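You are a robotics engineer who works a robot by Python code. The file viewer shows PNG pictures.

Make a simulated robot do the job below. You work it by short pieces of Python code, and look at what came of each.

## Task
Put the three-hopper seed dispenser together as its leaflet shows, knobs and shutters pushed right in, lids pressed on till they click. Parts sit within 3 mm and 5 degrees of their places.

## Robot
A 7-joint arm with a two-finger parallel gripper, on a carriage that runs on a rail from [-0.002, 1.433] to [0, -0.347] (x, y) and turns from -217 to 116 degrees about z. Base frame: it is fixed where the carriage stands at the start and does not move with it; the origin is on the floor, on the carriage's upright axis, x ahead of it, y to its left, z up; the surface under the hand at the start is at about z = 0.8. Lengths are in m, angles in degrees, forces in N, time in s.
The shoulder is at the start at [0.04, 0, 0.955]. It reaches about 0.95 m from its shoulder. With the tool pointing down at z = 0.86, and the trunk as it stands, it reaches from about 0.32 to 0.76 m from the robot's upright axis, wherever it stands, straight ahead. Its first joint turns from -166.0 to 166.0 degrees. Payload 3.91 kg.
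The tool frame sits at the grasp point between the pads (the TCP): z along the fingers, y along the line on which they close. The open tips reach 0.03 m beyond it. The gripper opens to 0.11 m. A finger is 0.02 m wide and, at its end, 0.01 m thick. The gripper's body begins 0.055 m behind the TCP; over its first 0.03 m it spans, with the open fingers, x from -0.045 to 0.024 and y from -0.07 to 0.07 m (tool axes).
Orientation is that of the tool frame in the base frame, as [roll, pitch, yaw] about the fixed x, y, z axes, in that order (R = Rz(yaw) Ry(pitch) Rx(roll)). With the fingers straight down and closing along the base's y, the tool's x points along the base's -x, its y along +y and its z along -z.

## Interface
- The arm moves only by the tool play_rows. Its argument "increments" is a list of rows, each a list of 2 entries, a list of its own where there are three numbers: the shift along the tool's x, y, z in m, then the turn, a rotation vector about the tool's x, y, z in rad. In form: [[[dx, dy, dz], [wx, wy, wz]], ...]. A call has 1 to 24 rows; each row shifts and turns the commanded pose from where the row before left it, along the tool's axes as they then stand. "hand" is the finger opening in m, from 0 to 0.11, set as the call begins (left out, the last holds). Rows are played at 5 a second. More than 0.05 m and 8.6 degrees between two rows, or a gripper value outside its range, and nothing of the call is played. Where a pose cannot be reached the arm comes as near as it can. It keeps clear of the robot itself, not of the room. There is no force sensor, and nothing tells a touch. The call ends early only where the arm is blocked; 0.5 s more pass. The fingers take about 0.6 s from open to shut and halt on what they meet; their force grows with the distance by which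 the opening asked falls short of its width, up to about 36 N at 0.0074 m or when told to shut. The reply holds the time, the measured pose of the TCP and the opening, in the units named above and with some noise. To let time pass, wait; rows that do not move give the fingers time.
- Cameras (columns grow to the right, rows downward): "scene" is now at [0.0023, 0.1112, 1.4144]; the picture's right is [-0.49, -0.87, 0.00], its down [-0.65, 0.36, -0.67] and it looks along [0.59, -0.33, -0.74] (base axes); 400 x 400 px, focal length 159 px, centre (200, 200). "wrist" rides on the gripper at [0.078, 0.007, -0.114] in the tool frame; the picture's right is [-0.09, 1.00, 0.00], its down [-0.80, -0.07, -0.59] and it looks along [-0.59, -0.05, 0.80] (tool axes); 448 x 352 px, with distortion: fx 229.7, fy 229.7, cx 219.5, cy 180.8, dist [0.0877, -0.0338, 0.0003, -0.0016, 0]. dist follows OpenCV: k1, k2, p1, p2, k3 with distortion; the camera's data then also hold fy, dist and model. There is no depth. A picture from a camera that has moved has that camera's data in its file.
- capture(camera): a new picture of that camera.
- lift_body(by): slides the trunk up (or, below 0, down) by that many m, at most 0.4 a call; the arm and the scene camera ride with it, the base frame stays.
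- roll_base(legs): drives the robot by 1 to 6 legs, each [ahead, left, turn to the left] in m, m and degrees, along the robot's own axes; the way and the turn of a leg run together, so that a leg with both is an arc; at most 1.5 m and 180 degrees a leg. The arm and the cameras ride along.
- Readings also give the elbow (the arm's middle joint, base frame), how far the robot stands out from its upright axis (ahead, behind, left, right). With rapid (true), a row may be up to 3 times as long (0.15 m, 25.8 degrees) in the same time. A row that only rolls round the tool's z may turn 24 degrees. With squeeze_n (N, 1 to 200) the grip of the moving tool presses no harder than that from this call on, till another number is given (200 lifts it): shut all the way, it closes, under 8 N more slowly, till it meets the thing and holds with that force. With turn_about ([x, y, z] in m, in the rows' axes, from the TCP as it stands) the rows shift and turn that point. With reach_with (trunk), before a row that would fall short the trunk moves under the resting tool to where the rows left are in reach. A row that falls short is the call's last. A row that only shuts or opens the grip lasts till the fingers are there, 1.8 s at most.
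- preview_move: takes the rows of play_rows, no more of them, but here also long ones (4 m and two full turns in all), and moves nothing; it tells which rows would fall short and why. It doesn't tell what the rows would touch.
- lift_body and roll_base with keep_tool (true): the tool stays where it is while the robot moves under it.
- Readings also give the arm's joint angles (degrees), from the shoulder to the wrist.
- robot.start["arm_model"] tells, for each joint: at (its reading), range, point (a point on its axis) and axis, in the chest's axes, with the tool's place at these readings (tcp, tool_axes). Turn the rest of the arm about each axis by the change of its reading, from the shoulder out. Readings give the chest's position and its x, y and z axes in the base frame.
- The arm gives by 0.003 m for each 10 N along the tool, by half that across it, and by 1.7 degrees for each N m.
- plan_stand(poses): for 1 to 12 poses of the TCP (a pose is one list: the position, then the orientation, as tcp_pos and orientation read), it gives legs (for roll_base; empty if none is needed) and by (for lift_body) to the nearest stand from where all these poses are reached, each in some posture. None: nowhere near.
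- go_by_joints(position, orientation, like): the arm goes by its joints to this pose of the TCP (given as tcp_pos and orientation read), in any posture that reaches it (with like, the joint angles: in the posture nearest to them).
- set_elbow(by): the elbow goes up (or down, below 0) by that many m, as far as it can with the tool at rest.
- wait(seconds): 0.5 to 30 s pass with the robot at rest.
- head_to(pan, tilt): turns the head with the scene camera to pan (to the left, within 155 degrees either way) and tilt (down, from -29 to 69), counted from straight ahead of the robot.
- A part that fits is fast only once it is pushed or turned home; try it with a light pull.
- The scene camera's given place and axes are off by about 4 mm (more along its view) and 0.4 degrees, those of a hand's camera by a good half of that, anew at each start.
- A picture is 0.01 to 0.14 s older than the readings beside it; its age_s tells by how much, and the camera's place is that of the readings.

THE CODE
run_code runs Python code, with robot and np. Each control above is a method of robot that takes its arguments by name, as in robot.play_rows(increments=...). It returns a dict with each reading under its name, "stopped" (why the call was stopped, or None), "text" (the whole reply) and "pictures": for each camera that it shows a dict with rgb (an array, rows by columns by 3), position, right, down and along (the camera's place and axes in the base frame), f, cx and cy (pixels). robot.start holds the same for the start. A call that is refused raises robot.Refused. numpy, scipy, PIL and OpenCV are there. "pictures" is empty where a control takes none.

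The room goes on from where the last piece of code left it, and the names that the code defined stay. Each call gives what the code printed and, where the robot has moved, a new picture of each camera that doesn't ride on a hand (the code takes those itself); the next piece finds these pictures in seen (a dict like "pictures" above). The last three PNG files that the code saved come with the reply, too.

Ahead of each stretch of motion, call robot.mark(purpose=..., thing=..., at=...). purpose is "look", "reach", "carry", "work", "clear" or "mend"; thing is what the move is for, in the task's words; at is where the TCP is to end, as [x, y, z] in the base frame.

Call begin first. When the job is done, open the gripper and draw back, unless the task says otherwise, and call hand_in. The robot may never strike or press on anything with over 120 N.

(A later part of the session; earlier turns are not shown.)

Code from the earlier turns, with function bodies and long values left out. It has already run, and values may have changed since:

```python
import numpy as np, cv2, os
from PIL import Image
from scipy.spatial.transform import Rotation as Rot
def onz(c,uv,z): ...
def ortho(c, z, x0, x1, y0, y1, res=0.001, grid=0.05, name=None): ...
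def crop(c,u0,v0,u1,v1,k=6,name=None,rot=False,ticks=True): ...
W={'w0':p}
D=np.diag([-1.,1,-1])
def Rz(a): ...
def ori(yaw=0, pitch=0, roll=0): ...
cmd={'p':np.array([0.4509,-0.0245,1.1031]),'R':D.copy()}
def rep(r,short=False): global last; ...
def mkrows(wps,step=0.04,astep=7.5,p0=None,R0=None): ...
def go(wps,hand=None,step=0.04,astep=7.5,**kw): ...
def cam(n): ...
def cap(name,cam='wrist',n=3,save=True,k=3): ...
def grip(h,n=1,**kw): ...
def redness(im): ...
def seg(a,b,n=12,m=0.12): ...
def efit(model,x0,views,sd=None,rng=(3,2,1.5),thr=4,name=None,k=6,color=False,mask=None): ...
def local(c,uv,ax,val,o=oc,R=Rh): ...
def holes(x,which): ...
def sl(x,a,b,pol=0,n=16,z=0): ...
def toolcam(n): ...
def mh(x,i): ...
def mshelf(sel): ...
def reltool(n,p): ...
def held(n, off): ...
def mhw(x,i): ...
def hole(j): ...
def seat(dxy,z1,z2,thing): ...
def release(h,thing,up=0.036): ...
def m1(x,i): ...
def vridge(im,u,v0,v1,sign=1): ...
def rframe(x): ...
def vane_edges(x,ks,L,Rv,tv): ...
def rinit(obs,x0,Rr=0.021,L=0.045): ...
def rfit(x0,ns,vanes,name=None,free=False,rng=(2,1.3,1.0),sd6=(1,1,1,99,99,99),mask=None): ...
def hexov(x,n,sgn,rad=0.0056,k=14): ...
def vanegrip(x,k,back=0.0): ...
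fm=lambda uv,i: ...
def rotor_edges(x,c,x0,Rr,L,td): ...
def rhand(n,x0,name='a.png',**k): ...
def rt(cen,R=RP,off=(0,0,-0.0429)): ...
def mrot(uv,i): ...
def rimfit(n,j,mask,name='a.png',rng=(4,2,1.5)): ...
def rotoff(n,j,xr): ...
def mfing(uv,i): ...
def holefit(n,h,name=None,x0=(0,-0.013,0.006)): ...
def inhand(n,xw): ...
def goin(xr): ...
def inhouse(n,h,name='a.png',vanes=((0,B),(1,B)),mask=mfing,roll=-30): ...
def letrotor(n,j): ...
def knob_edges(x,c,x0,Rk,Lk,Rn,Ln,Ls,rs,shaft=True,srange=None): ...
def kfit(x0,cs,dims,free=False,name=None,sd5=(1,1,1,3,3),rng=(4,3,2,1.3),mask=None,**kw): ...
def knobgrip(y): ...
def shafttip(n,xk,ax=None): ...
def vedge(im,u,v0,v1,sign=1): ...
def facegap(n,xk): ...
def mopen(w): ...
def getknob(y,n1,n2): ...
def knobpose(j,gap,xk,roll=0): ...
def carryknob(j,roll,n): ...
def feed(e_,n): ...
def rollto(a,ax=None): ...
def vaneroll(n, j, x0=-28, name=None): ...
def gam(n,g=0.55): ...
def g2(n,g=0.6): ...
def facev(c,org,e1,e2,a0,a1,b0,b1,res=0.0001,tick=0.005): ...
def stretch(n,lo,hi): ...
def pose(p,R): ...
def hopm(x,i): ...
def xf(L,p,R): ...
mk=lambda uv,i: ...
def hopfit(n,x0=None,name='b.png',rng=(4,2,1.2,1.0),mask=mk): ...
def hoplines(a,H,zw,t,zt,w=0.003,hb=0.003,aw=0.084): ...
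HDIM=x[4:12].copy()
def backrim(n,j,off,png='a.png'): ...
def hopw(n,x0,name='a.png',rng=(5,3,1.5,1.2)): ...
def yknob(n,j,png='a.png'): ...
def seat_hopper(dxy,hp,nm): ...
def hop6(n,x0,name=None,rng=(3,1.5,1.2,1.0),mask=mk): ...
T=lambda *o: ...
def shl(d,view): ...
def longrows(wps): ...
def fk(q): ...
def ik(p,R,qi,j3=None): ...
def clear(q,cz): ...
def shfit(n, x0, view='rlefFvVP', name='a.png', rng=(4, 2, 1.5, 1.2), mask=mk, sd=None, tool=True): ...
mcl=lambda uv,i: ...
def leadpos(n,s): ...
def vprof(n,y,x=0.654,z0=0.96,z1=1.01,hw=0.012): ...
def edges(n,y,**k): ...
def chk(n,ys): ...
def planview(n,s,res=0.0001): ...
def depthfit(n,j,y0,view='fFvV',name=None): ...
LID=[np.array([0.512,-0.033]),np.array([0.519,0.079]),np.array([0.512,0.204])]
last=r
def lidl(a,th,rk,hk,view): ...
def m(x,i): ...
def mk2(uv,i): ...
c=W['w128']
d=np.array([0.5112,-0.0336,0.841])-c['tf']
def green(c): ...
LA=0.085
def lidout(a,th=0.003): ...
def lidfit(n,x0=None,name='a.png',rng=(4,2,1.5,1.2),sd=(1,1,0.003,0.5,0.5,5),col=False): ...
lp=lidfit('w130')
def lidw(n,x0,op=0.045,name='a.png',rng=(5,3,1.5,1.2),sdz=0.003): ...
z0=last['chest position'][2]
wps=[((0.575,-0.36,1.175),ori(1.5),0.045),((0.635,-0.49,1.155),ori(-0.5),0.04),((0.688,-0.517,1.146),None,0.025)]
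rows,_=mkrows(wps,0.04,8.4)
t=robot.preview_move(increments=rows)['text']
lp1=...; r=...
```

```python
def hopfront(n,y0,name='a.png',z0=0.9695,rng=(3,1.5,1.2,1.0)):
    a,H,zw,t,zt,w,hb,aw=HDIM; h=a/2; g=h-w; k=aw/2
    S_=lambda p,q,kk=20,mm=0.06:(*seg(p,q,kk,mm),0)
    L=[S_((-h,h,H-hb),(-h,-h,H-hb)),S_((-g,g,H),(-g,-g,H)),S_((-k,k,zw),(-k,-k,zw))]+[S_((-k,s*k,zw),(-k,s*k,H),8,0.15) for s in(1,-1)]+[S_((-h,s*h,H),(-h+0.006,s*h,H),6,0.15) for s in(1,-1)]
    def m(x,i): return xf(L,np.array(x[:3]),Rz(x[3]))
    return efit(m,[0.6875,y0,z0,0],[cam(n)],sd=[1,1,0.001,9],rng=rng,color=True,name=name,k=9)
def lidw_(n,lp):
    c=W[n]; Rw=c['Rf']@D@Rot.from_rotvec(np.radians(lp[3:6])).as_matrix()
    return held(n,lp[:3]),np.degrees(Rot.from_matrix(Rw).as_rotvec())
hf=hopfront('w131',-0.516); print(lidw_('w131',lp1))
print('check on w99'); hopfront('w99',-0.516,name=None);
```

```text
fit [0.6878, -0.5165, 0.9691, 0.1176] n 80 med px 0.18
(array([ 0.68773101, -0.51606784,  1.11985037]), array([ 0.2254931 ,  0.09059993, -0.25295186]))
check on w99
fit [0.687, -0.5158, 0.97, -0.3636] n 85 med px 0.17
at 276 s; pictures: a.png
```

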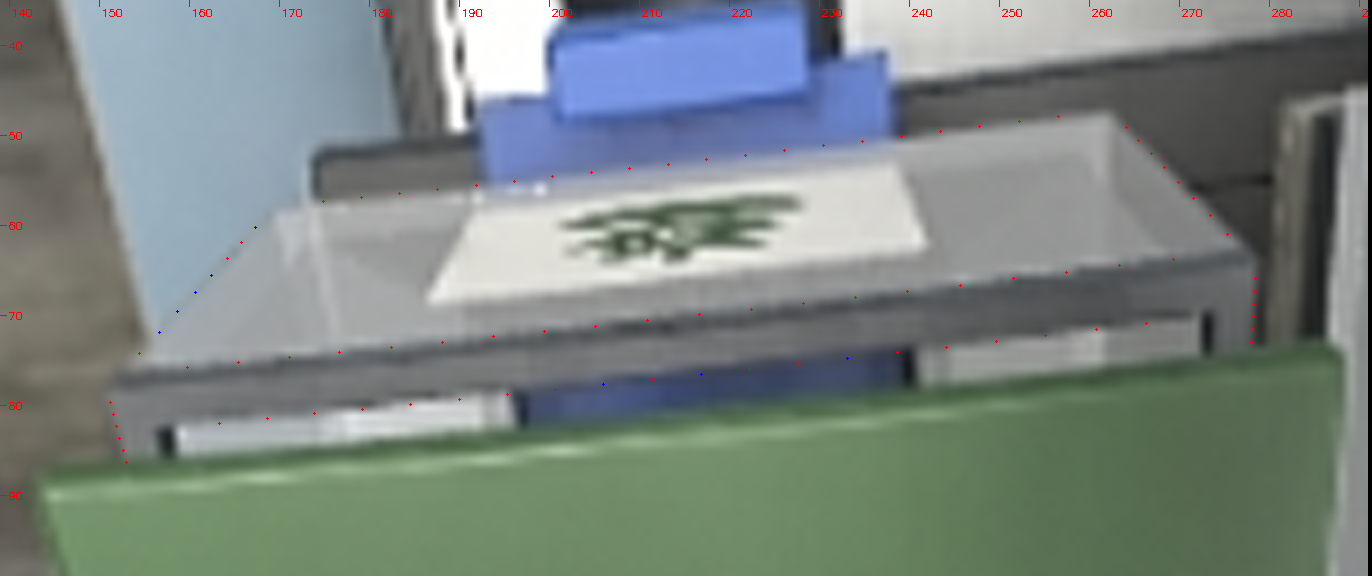

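```python
p0=cmd['p']+[0.0001,-0.0004,0]; dz=cmd['p'][2]-W['w131']['tf'][2]
r=go([((p0[0],p0[1],1.135+dz),ori(-0.15),0.006),((p0[0],p0[1],1.1245+dz),None,0.0027)])
cap('w132')
lp2=lidfit('w132',lp1,name=None); print(lidw_('w132',lp2))
def hopfront2(n,y0,name='a.png'):
    a,H,zw,t,zt,w,hb,aw=HDIM; h=a/2; k=aw/2
    S_=lambda p,q,kk=20,mm=0.06:(*seg(p,q,kk,mm),0)
    L=[S_((-h,h,H-hb),(-h,-h,H-hb)),S_((-k,k,zw),(-k,-k,zw))]+[S_((-k,s*k,zw),(-k,s*k,H),10,0.1) for s in(1,-1)]
    def m(x,i): return xf(L,np.array(x[:3]),Rz(x[3]))
    return efit(m,[0.6875,y0,0.9695,0],[cam(n)],sd=[1,1,0.001,9],rng=(2,1.2,1.0),color=True,name=name,k=9)
hopfront2('w132',-0.5165);
```

```text
t=277.8 tcp [ 0.6911 -0.5163  1.1322] err mm [3.  1.1 8.8] err deg [-0.  -1.4  0.2] open 0.0223 stop None
   joints [-0.7, 52.7, -39.4, 51.6, 31.1, 82.8, -28.8] base [-0.0011, -0.3408, 0.6] chest z 1.134
clock: 277.8
tcp_pos: [0.6911, -0.5163, 1.1322]
orientation: [-180.0, 1.4, -179.9]
opening: 0.0223
joint angles: [-0.7, 52.7, -39.4, 51.6, 31.1, 82.8, -28.8]
elbow: [0.3616, -0.3585, 1.3412]
joints allow a turn about the tool's z of: [210.0, -160.0]
trunk travel left (down, up): [-0.579, 0.011]
robot x, y, heading: [-0.0011, -0.3408, 0.6]
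stands out: [0.739, 0.209, 1.987, 0.237]
chest position: [-0.0007, -0.3417, 1.134]
chest axes: [[0.9999, 0.0117, 0.0006], [-0.0117, 0.9999, -0.0001], [-0.0006, 0.0001, 1.0]]
head pan, tilt: [-29.0, 47.7]
fit [-0.0015, 0.0002, -0.0262, -0.1032, -0.419, -0.0411] n 73 med px 0.1
(array([ 0.69078778, -0.5154159 ,  1.10577981]), array([-0.08487323, -1.80979718,  0.03704985]))
fit [0.6872, -0.5185, 0.9691, 0.1677] n 25 med px 0.11
at 278 s; pictures: scene, w132.png, a.png
```

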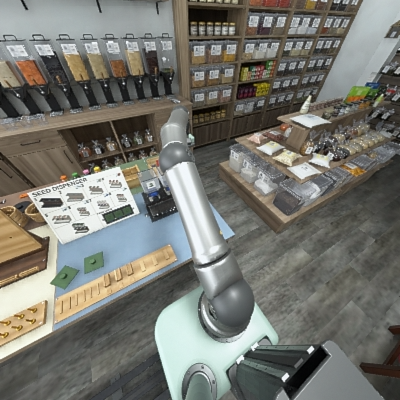

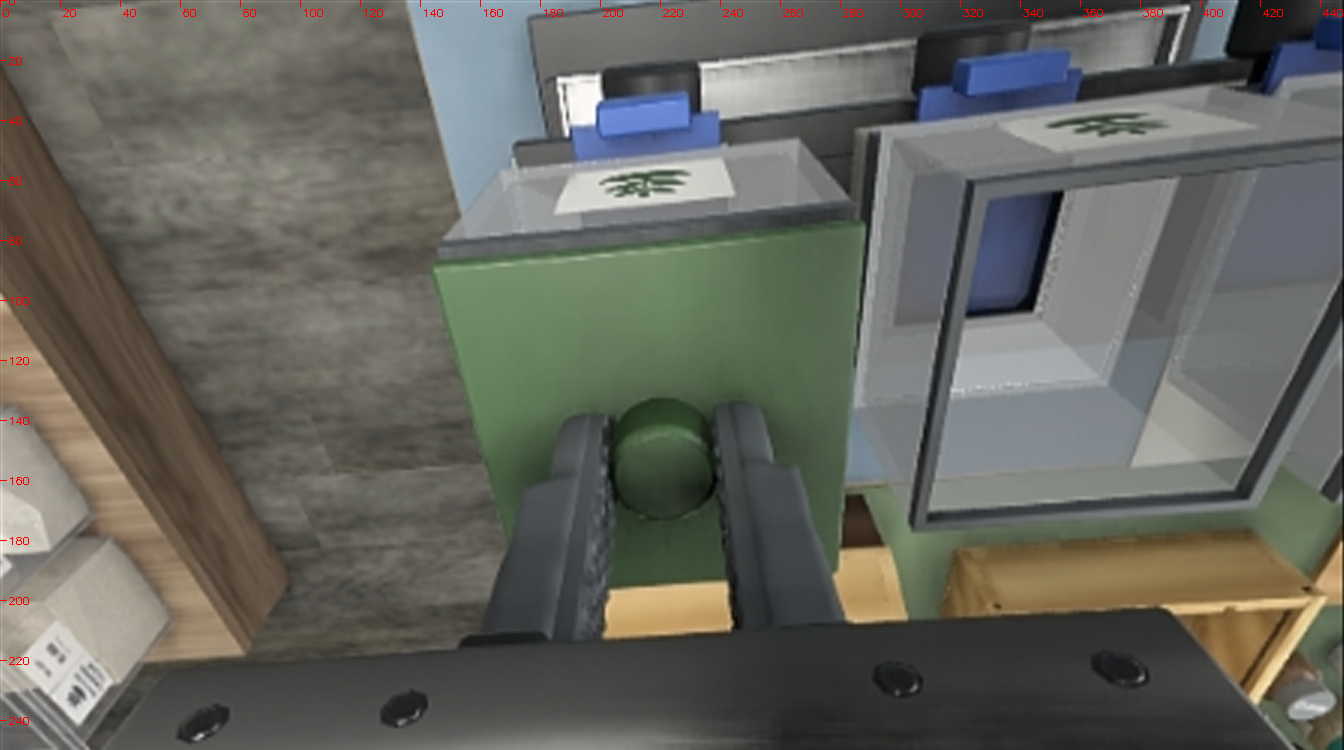

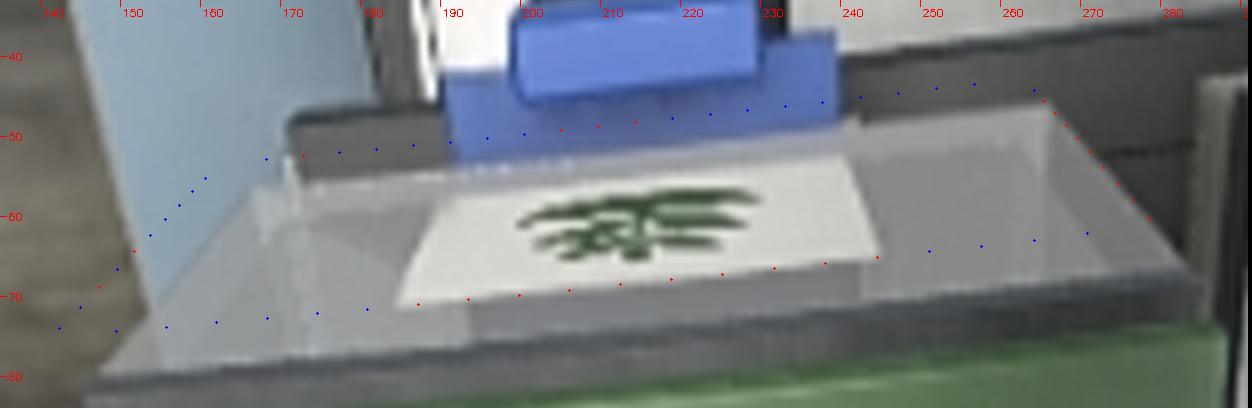

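```python
def hopfront6(n,x0,name='a.png',rng=(3,1.5,1.2,1.0),sd=(1,1,0.001,2,2,5)):
    a,H,zw,t,zt,w,hb,aw=HDIM; h=a/2; k=aw/2
    S_=lambda p,q,kk=20,mm=0.06:(*seg(p,q,kk,mm),0)
    L=[S_((-h,h,H-hb),(-h,-h,H-hb)),S_((-k,k,zw),(-k,-k,zw))]+[S_((-k,s*k,zw),(-k,s*k,H),10,0.1) for s in(1,-1)]
    def m(x,i): return xf(L,np.array(x[:3]),Rot.from_rotvec(np.radians(x[3:6])).as_matrix())
    return efit(m,x0,[cam(n)],sd=sd,rng=rng,color=True,name=name,k=9)
hopfront6('w132',[0.691,-0.5165,0.9695,0,0,0]); hopfront6('w131',[0.6878,-0.5165,0.9695,0,0,0],name=None)
for n in('w131','w132'):
    c=cam(n); print(n,'mid hopper corner',onz(c,[(313.5,60.3)] if n=='w131' else [(322.3,60.3)],1.0945),'shelf corner',onz(c,[(173.5,52)] if n=='w131' else [(170.7,47.7)],0.934), c['position'])
ims=[ortho(g2(n,0.7),1.0945,0.62,0.74,-0.58,-0.36,res=0.00025,grid=0.02) for n in('w131','w132')]
Image.fromarray(np.concatenate(ims,0)).save('b.png')
```

```text
fit [0.689, -0.5165, 0.9698, -0.3257, 0.5181, 0.0518] n 58 med px 0.08
fit [0.6882, -0.5173, 0.9708, -0.4126, -0.3526, 0.0266] n 53 med px 0.09
w131 mid hopper corner [[ 0.64544886 -0.45216659  1.0945    ]] shelf corner [[ 0.65222009 -0.57059997  0.934     ]] [ 0.61050164 -0.50892008  1.26190758]
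w132 mid hopper corner [[ 0.64568808 -0.45273629  1.0945    ]] shelf corner [[ 0.65308287 -0.5699415   0.934     ]] [ 0.61076678 -0.50931515  1.24517134]
at 278 s; pictures: a.png, b.png
```

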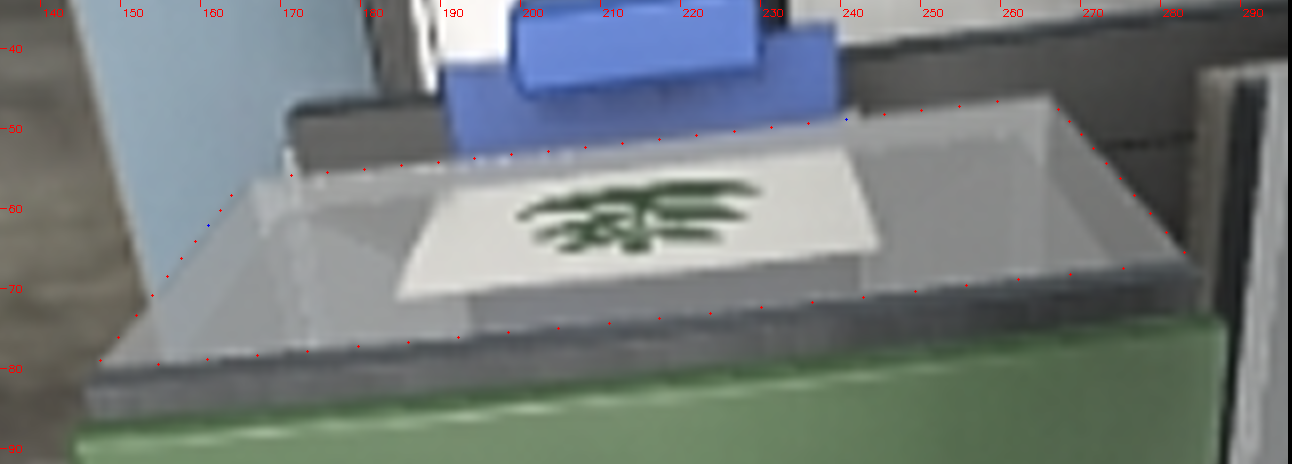

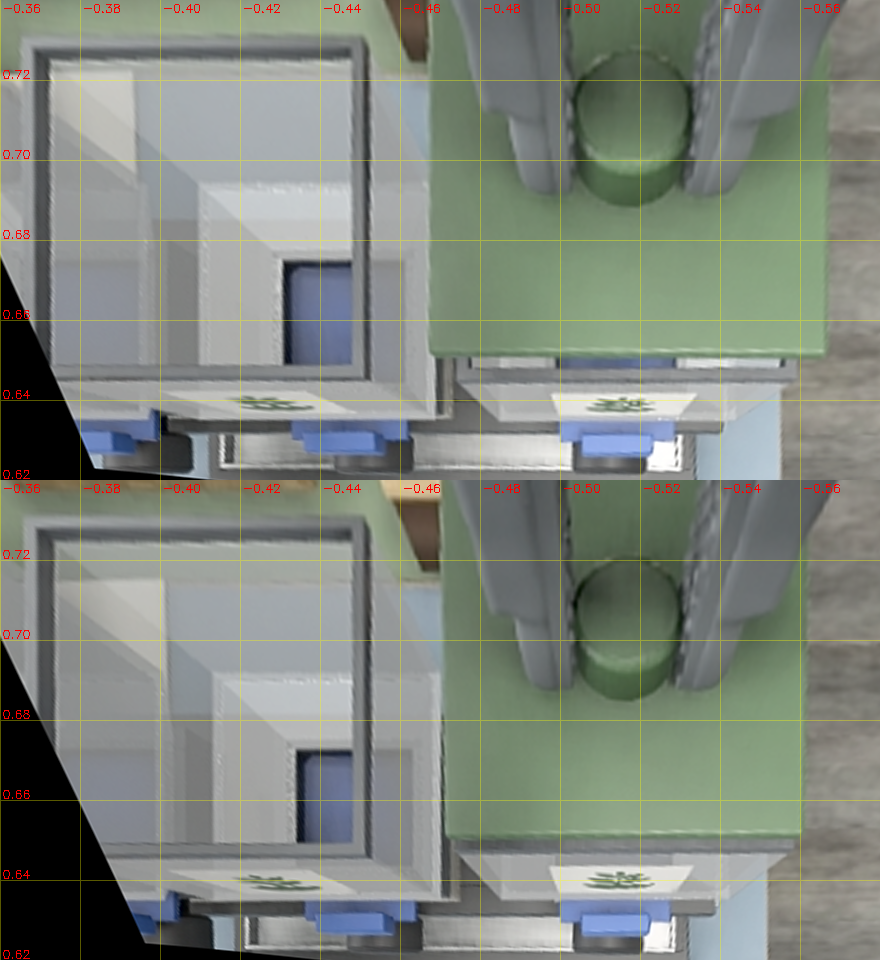

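```python
robot.mark(purpose='mend',thing='lid',at=[0.687,-0.5165,1.136])
p0=cmd['p'].copy()
r=go([((p0[0],p0[1],1.1325),None,0.005),((p0[0]-0.0015,p0[1]-0.0002,1.1355),None,0.004)])
cap('w133',save=False)
lp2=lidfit('w133',lp1,name=None); print(lidw_('w133',lp2))
hf=hopfront6('w133',[0.688,-0.5165,0.9695,0,0,0],sd=(1,1,0.001,0.05,0.05,5))
crop(g2('w133',0.7),135,35,300,110,8,'b.png')
```

```text
t=278.7 tcp [ 0.6876 -0.5156  1.1346] err mm [ 1.   2.  -0.9] err deg [ 0.  -0.   0.3] open 0.0223 stop None
   joints [-0.4, 52.8, -39.4, 50.6, 30.5, 84.7, -28.6] base [-0.0011, -0.3408, 0.6] chest z 1.1337
fit [-0.0013, -0.0001, -0.0268, 0.0606, -1.0661, -0.0005] n 75 med px 0.13
(array([ 0.68665323, -0.5160404 ,  1.10837602]), array([ 0.06321101, -1.07881135,  0.05986027]))
fit [0.6873, -0.5164, 0.9704, -0.0079, -0.011, 0.0005] n 59 med px 0.11
at 279 s; pictures: scene, a.png, b.png
```

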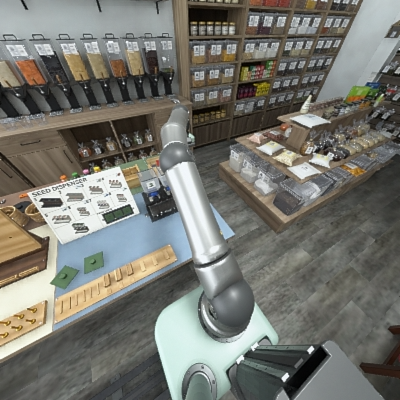

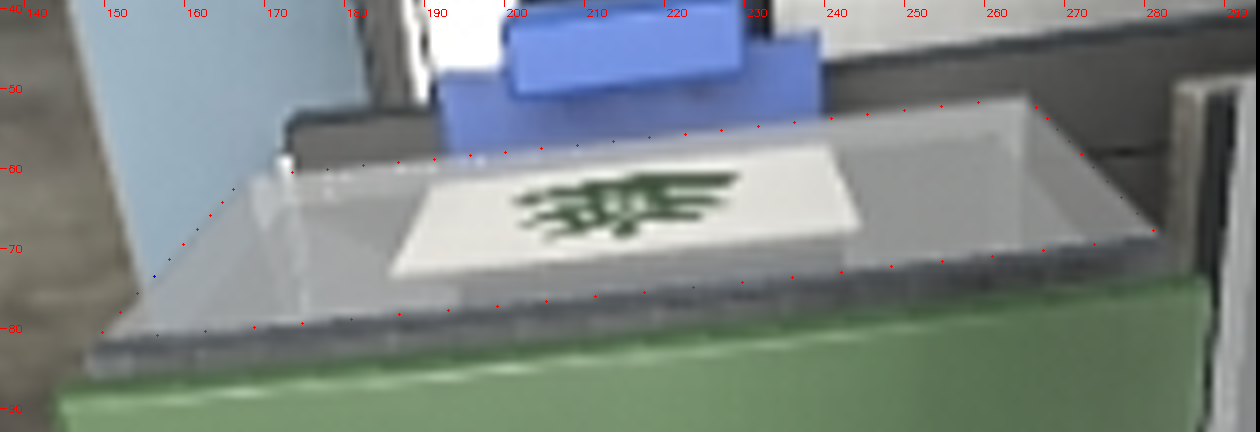

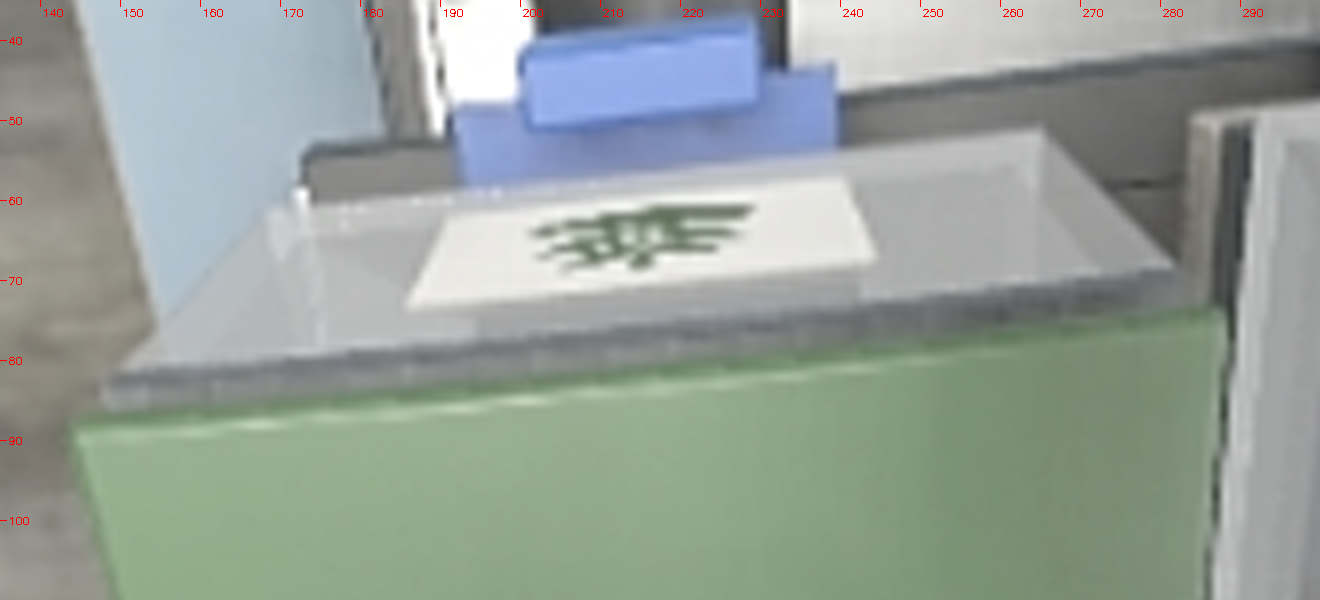

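```python
robot.mark(purpose='work',thing='lid',at=[0.6875,-0.5165,1.124])
p0=cmd['p'].copy()
r=go([((p0[0],p0[1]-0.0003,1.1300),None,0.002)])
cap('w134',save=False)
lp3=lidfit('w134',lp2,name=None); print(lidw_('w134',lp3))
hf=hopfront6('w134',[0.6875,-0.5165,0.970,0,0,0],sd=(1,1,0.001,1,1,5),name=None)
crop(g2('w134',0.7),135,35,300,110,8,'b.png')
```

```text
t=279.8 tcp [ 0.6863 -0.5148  1.1306] err mm [-0.3  3.1  0.6] err deg [ 0.  -0.   0.3] open 0.0223 stop None
   joints [-0.6, 52.7, -39.3, 51.7, 30.5, 83.8, -28.8] base [-0.0011, -0.3408, 0.6] chest z 1.1339
fit [-0.0015, 0.0002, -0.0262, -0.2031, -0.5141, -0.1782] n 74 med px 0.11
(array([ 0.68542628, -0.51512772,  1.10431903]), array([-0.16217345, -0.48469507, -0.07811532]))
fit [0.6874, -0.5161, 0.9701, -0.2225, -0.0047, 0.135] n 55 med px 0.07
at 280 s; pictures: scene, b.png
```

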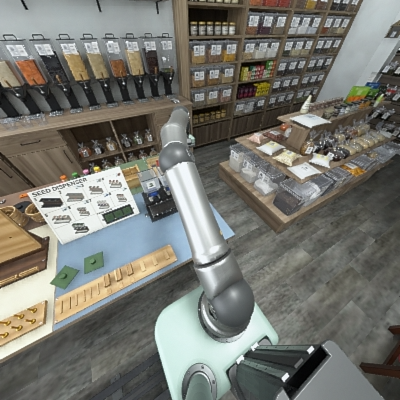

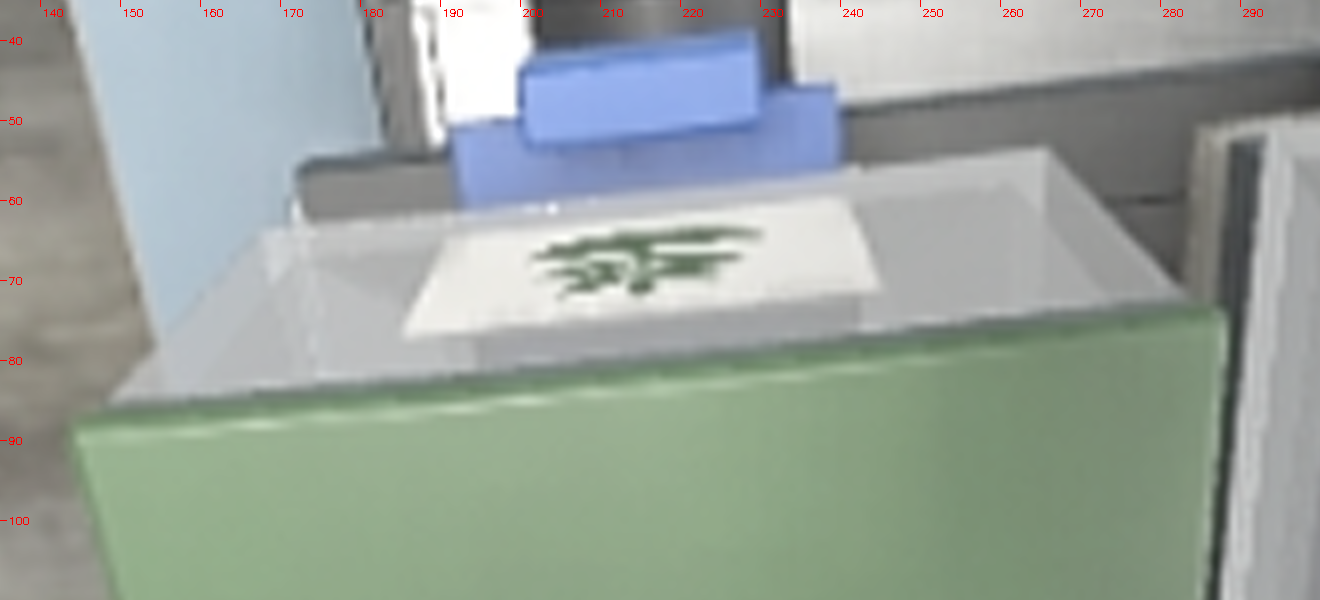

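```python
VL=[('w128',{0:'Fblr',1:'FblR'}),('w129',{0:'Flr',1:'FR'}),('w3',{0:'blrf'}),('w110',{0:'br',1:'b'}),('w101',{0:'blr'}),('w116',{1:'b'}),('w102',{0:'br'})]
def lidl2(a,view):
    h=a/2; S_=lambda p,q,k=16,mm=0.06:(*seg(p,q,k,mm),0); L=[]
    if 'F' in view: L+=[S_((-h,-h,-0.0025),(-h,h,-0.0025))]
    if 'f' in view: L+=[S_((-h,-h,-0.0005),(-h,h,-0.0005))]
    if 'b' in view: L+=[S_((h,-h,-0.0003),(h,h,-0.0003))]
    if 'l' in view: L+=[S_((-h,h,-0.0004),(h,h,-0.0004))]
    if 'r' in view: L+=[S_((-h,-h,-0.0004),(h,-h,-0.0004))]
    if 'R' in view: L+=[S_((-h,-h,-0.0025),(h,-h,-0.0025))]
    return L
VL[3]=('w110',{0:'bl',1:'b'}); VL[4]=('w101',{0:'bl'}); VL[6]=('w102',{0:'bl'})
def m(x,i):
    L=[]
    for j,v in VL[i][1].items(): L+=xf(lidl2(x[7],v),np.array([x[3*j],x[3*j+1],x[6]]),Rz(x[3*j+2]))
    return L
def mk2(uv,i):
    ok=uv[:,1]<205
    if VL[i][0] in('w128','w129'): ok&=mopen(0.045)(uv,i)
    return ok
for st in([0.5112,-0.0336,6.8,0.518,0.0775,-2.3,0.8143,0.085],[0.513,-0.0336,6.8,0.52,0.08,-2.3,0.8105,0.087]):
    x=efit(m,st,[green(cam(n)) for n,_ in VL],sd=[1,1,5,1,1,5,0.01,0.01],rng=(3,2,1.3),color=True,name='a.png',k=4,mask=mk2,thr=8)
print(T(('w128',(155.5,73)),('w3',(168.7,82)),('w101',(347,139))), T(('w128',(273.3,61.5)),('w3',(146,18.7)),('w101',(424.5,132.5))))
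```

```text
fit [0.5118, -0.0334, 6.4895, 0.5186, 0.0783, -2.4267, 0.8135, 0.0858] n 326 med px 0.27
fit [0.5118, -0.0334, 6.4897, 0.5186, 0.0783, -2.4267, 0.8135, 0.0858] n 326 med px 0.27
([0.475, -0.0823, 0.8079], [1.1, 0.4, 0.3]) ([0.4648, 0.003, 0.8129], [1.1, 0.7, 0.1])
at 280 s; pictures: none, as the robot has not moved
```

```python
LA=0.0862
p0=cmd['p'].copy()
r=go([((p0[0]+0.0003,p0[1]-0.0005,1.1260),None,0.002)])
cap('w135',save=False)
lp3=lidfit('w135',lp3+[0.001,0,-0.002,0,0,0],name=None); print(lidw_('w135',lp3))
hf=hopfront6('w135',[0.6875,-0.5165,0.970,0,0,0],sd=(1,1,0.001,1,1,5),name=None)
crop(g2('w135',0.7),135,35,300,110,8,'b.png')
```

```text
t=280.6 tcp [ 0.6866 -0.5155  1.1277] err mm [-0.3  2.9  1.7] err deg [0.  0.2 0.2] open 0.0223 stop None
   joints [-0.5, 53.0, -39.2, 51.5, 30.4, 83.9, -28.7] base [-0.0011, -0.3408, 0.6] chest z 1.1339
fit [-0.0004, 0.0002, -0.0281, -0.4056, -0.3199, -0.1944] n 72 med px 0.11
(array([ 0.68670086, -0.51565415,  1.09981479]), array([-0.4180825 , -0.17211053, -0.06783975]))
fit [0.6871, -0.5164, 0.9699, -0.3367, -0.0776, 0.1772] n 59 med px 0.08
at 281 s; pictures: scene, b.png
```

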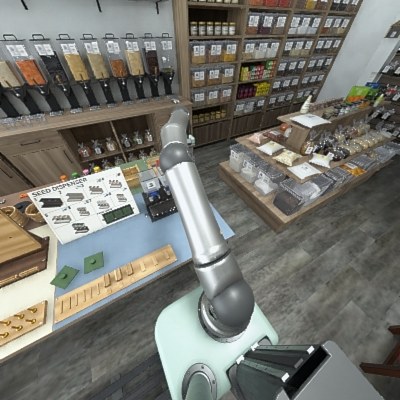

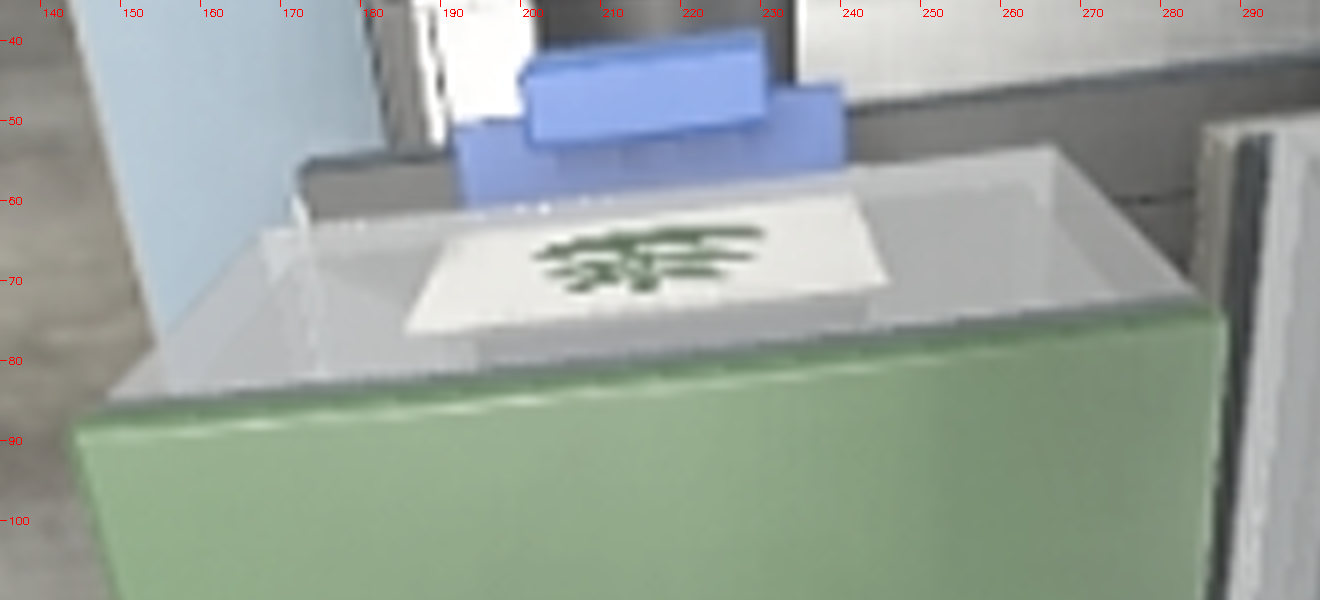

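```python
def state(n,y0):
    cap(n,save=False)
    l=lidfit(n,lp3,name=None); p,a=lidw_(n,l)
    h=hopfront6(n,[0.6875,y0,0.970,0,0,0],sd=(1,1,0.001,1,1,5),name=None)
    print('   tf z %.4f lag %.1f | lid top %.4f  hopper rim %.4f  gap %.1f mm, lid tilt'%(W[n]['tf'][2],(W[n]['tf'][2]-cmd['p'][2])*1000,p[2],h[2]+HDIM[1],(p[2]-h[2]-HDIM[1])*1000),a.round(1))
p0=cmd['p'].copy()
r=go([((p0[0],p0[1],1.1215),None,0.0025)])
state('w136',-0.5165)
```

```text
t=281.3 tcp [ 0.6865 -0.5152  1.1273] err mm [-0.4  3.2  5.8] err deg [-0.   0.   0.3] open 0.0223 stop None
   joints [-0.6, 52.9, -39.2, 51.8, 30.4, 83.5, -28.7] base [-0.0011, -0.3408, 0.6] chest z 1.134
fit [-0.0005, 0.0002, -0.0282, -0.5175, 0.5091, -0.2681] n 74 med px 0.11
fit [0.6873, -0.5168, 0.9698, -0.436, -0.3301, -0.0074] n 60 med px 0.08
   tf z 1.1273 lag 5.8 | lid top 1.0991  hopper rim 1.0950  gap 4.1 mm, lid tilt [-0.6  0.5 -0.2]
at 281 s; pictures: scene
```

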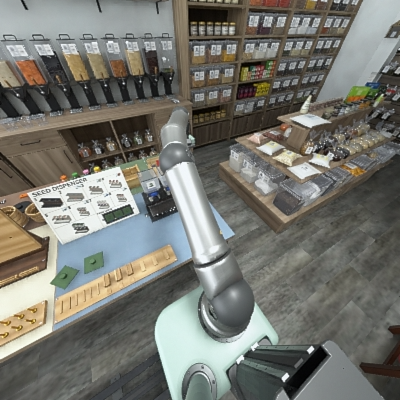

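```python
r=go([((p0[0],p0[1],1.1155),None,0.003)])
state('w137',-0.5165)
ims=[crop(g2(n,0.7),135,35,300,210,4) for n in('w136','w137')]
Image.fromarray(np.concatenate(ims,1)).save('a.png')
```

```text
t=281.9 tcp [ 0.6888 -0.5165  1.1268] err mm [ 1.9  1.9 11.3] err deg [-0.2 -0.2  0.2] open 0.0223 stop None
   joints [-0.5, 53.1, -39.1, 51.6, 30.5, 83.4, -28.8] base [-0.0011, -0.3407, 0.6] chest z 1.1343
clock: 281.9
tcp_pos: [0.6888, -0.5165, 1.1268]
orientation: [-179.8, 0.2, -179.9]
opening: 0.0223
joint angles: [-0.5, 53.1, -39.1, 51.6, 30.5, 83.4, -28.8]
elbow: [0.3616, -0.3598, 1.3411]
joints allow a turn about the tool's z of: [210.0, -160.0]
trunk travel left (down, up): [-0.579, 0.011]
robot x, y, heading: [-0.0011, -0.3407, 0.6]
stands out: [0.738, 0.209, 1.987, 0.238]
chest position: [-0.0007, -0.342, 1.1343]
chest axes: [[0.9999, 0.0119, 0.0012], [-0.0119, 0.9999, -0.0004], [-0.0012, 0.0004, 1.0]]
head pan, tilt: [-29.0, 47.7]
fit [-0.0006, 0.0003, -0.0281, -0.438, 0.8576, -0.2572] n 72 med px 0.08
fit [0.6891, -0.5168, 0.9699, -0.3887, -0.1984, 0.0401] n 60 med px 0.09
   tf z 1.1272 lag 11.7 | lid top 1.0991  hopper rim 1.0951  gap 4.0 mm, lid tilt [-0.5  0.7 -0.2]
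at 282 s; pictures: scene, a.png
```

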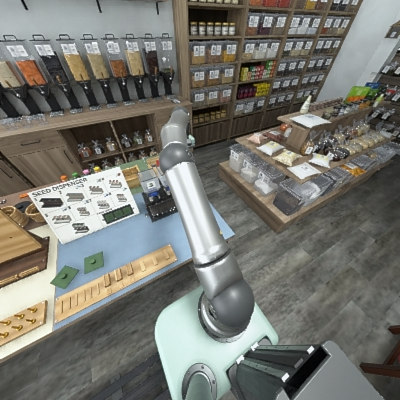

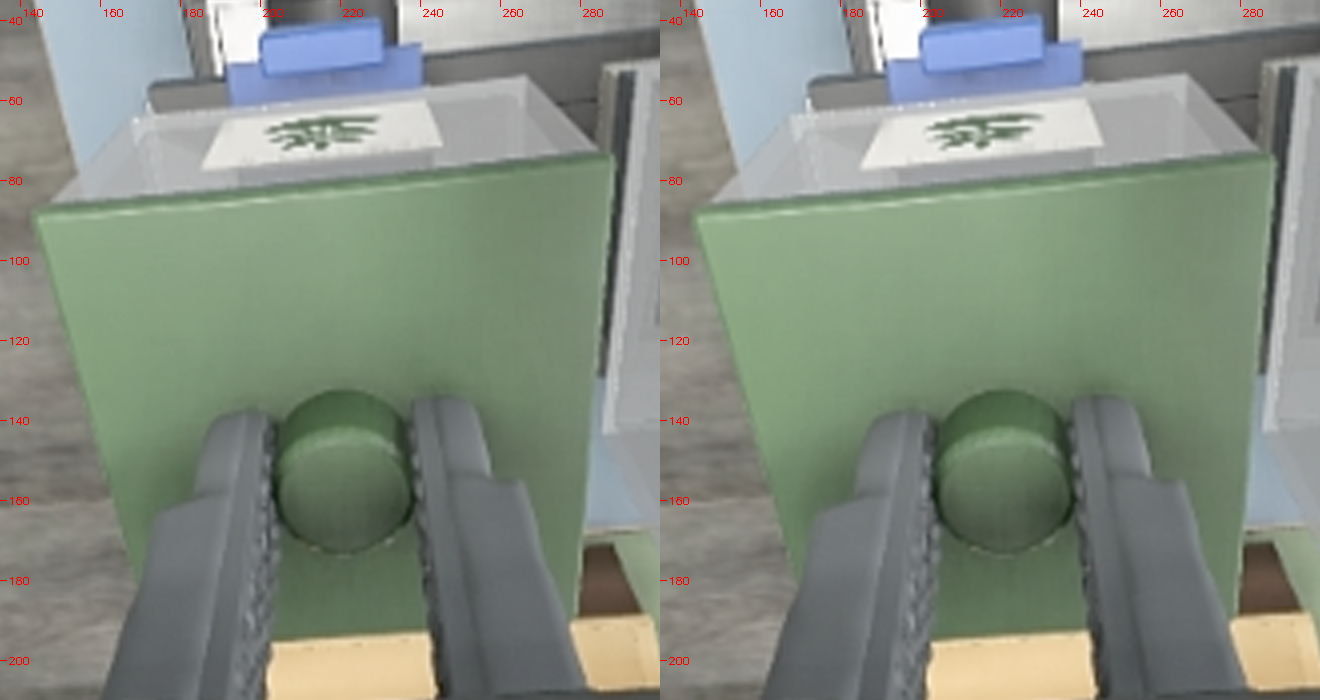

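```python
r=go([((p0[0],p0[1]-0.0005,1.1275),None,0.004),((p0[0],p0[1]-0.0005,1.1315),None,0.002)])
state('w138',-0.5165)
ims=[crop(g2(n,0.7),135,25,300,110,6) for n in('w136','w138')]
Image.fromarray(np.concatenate(ims,0)).save('a.png')
```

```text
t=283.6 tcp [ 0.688  -0.5163  1.1326] err mm [1.1 2.6 1.1] err deg [0.1 0.1 0.2] open 0.0223 stop None
   joints [-0.1, 52.8, -38.8, 50.8, 30.2, 84.3, -28.5] base [-0.0011, -0.3408, 0.6] chest z 1.1346
fit [-0.0006, 0.0002, -0.0281, -0.4309, 0.8807, -0.2869] n 72 med px 0.08
fit [0.6914, -0.5147, 0.97, 1.9821, -2.1102, 0.3414] n 46 med px 0.08
   tf z 1.1327 lag 1.2 | lid top 1.1046  hopper rim 1.0952  gap 9.3 mm, lid tilt [-0.4  0.9 -0.2]
at 284 s; pictures: scene, a.png
```

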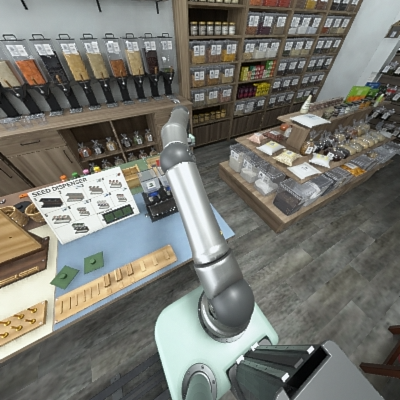

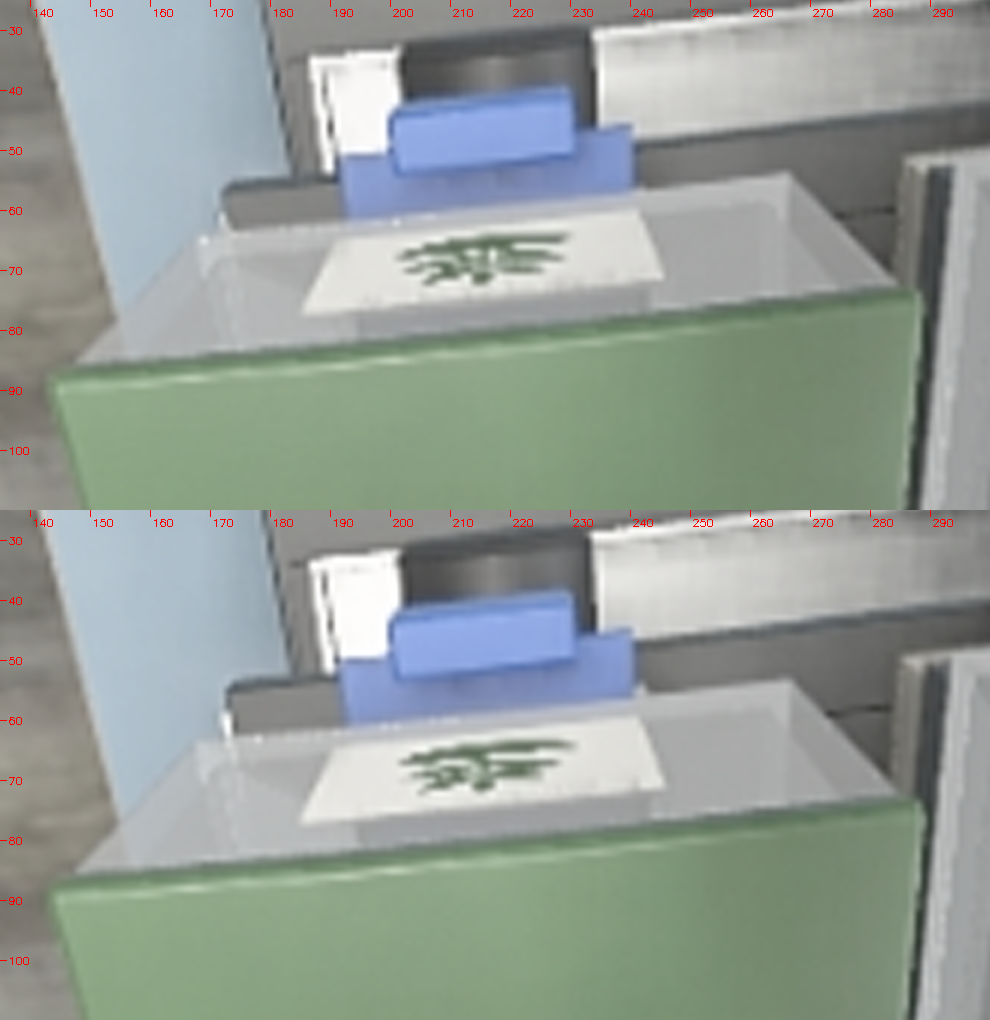

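```python
p1=cmd['p'].copy()
r=go([((p1[0]-0.0005,p1[1]+0.0003,1.1235),None,0.002)])
state('w139',-0.5165)
```

```text
t=284.7 tcp [ 0.6875 -0.5165  1.127 ] err mm [1.1 2.1 3.5] err deg [-0.1 -0.1  0.1] open 0.0223 stop None
   joints [-0.4, 52.8, -38.8, 51.8, 30.2, 83.4, -28.6] base [-0.0011, -0.3408, 0.6] chest z 1.1348
fit [-0.0006, 0.0003, -0.0281, -0.4595, 1.0065, -0.2861] n 72 med px 0.11
fit [0.688, -0.5177, 0.9701, -0.3887, -0.0909, -0.0514] n 59 med px 0.09
   tf z 1.1276 lag 4.1 | lid top 1.0995  hopper rim 1.0953  gap 4.3 mm, lid tilt [-0.6  0.9 -0.3]
at 285 s; pictures: scene
```

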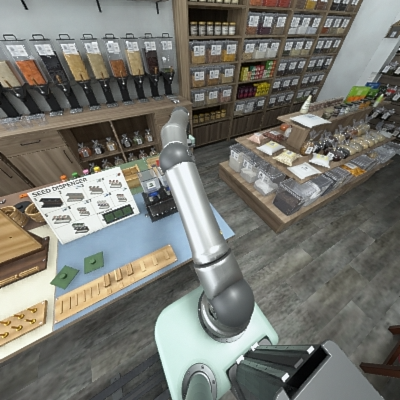

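```python
robot.mark(purpose='clear',thing='lid',at=[0.685,-0.515,1.155])
p1=cmd['p'].copy()
r=go([((p1[0],p1[1],1.127),None),((p1[0],p1[1],1.131),None),((p1[0]-0.002,p1[1]+0.001,1.153),None,0.022)],hand=0.045)
cap('w140')
LID[1]=np.array([0.5186,0.0783])
robot.mark(purpose='reach',thing='lid',at=[0.5186,0.0783,0.841])
wps=[((0.60,-0.40,1.15),ori(-0.7),0.045),((0.545,-0.10,1.0),ori(-1.8),0.048),((0.519,0.062,0.905),ori(-2.5),0.048),((0.5183,0.0765,0.882),None,0.03)]
rows,_=mkrows(wps,0.04,8.4); t=robot.preview_move(increments=rows)['text']; print(len(rows),t)
if 'every row' in t:
    r=go(wps); cap('w141')
    lw=lidw('w141',[*LID[1],0.8125,-2.4]); print(W['w141']['tf'])
```

```text
t=285.9 tcp [ 0.6838 -0.5152  1.1522] err mm [-0.6  2.4 -0.8] err deg [-0.1 -0.1  0.2] open 0.0443 stop None
   joints [0.1, 51.6, -38.7, 49.4, 29.4, 86.4, -27.9] base [-0.0011, -0.3408, 0.6] chest z 1.1346
17 every row is in reach
t=289.8 tcp [0.5162 0.0782 0.8816] err mm [-2.1  1.7 -0.4] err deg [ 0.1 -0.1 -0.1] open 0.0443 stop None
   joints [-58.7, 63.1, -31.7, 73.6, 35.9, 53.0, 22.9] base [-0.0011, -0.3408, 0.6] chest z 1.1342
fit [0.519, 0.078, 0.8128, -2.5969] n 57 med px 0.13
[0.51676418 0.07839404 0.88166462]
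at 290 s; pictures: scene, w140.png, w141.png, a.png
```

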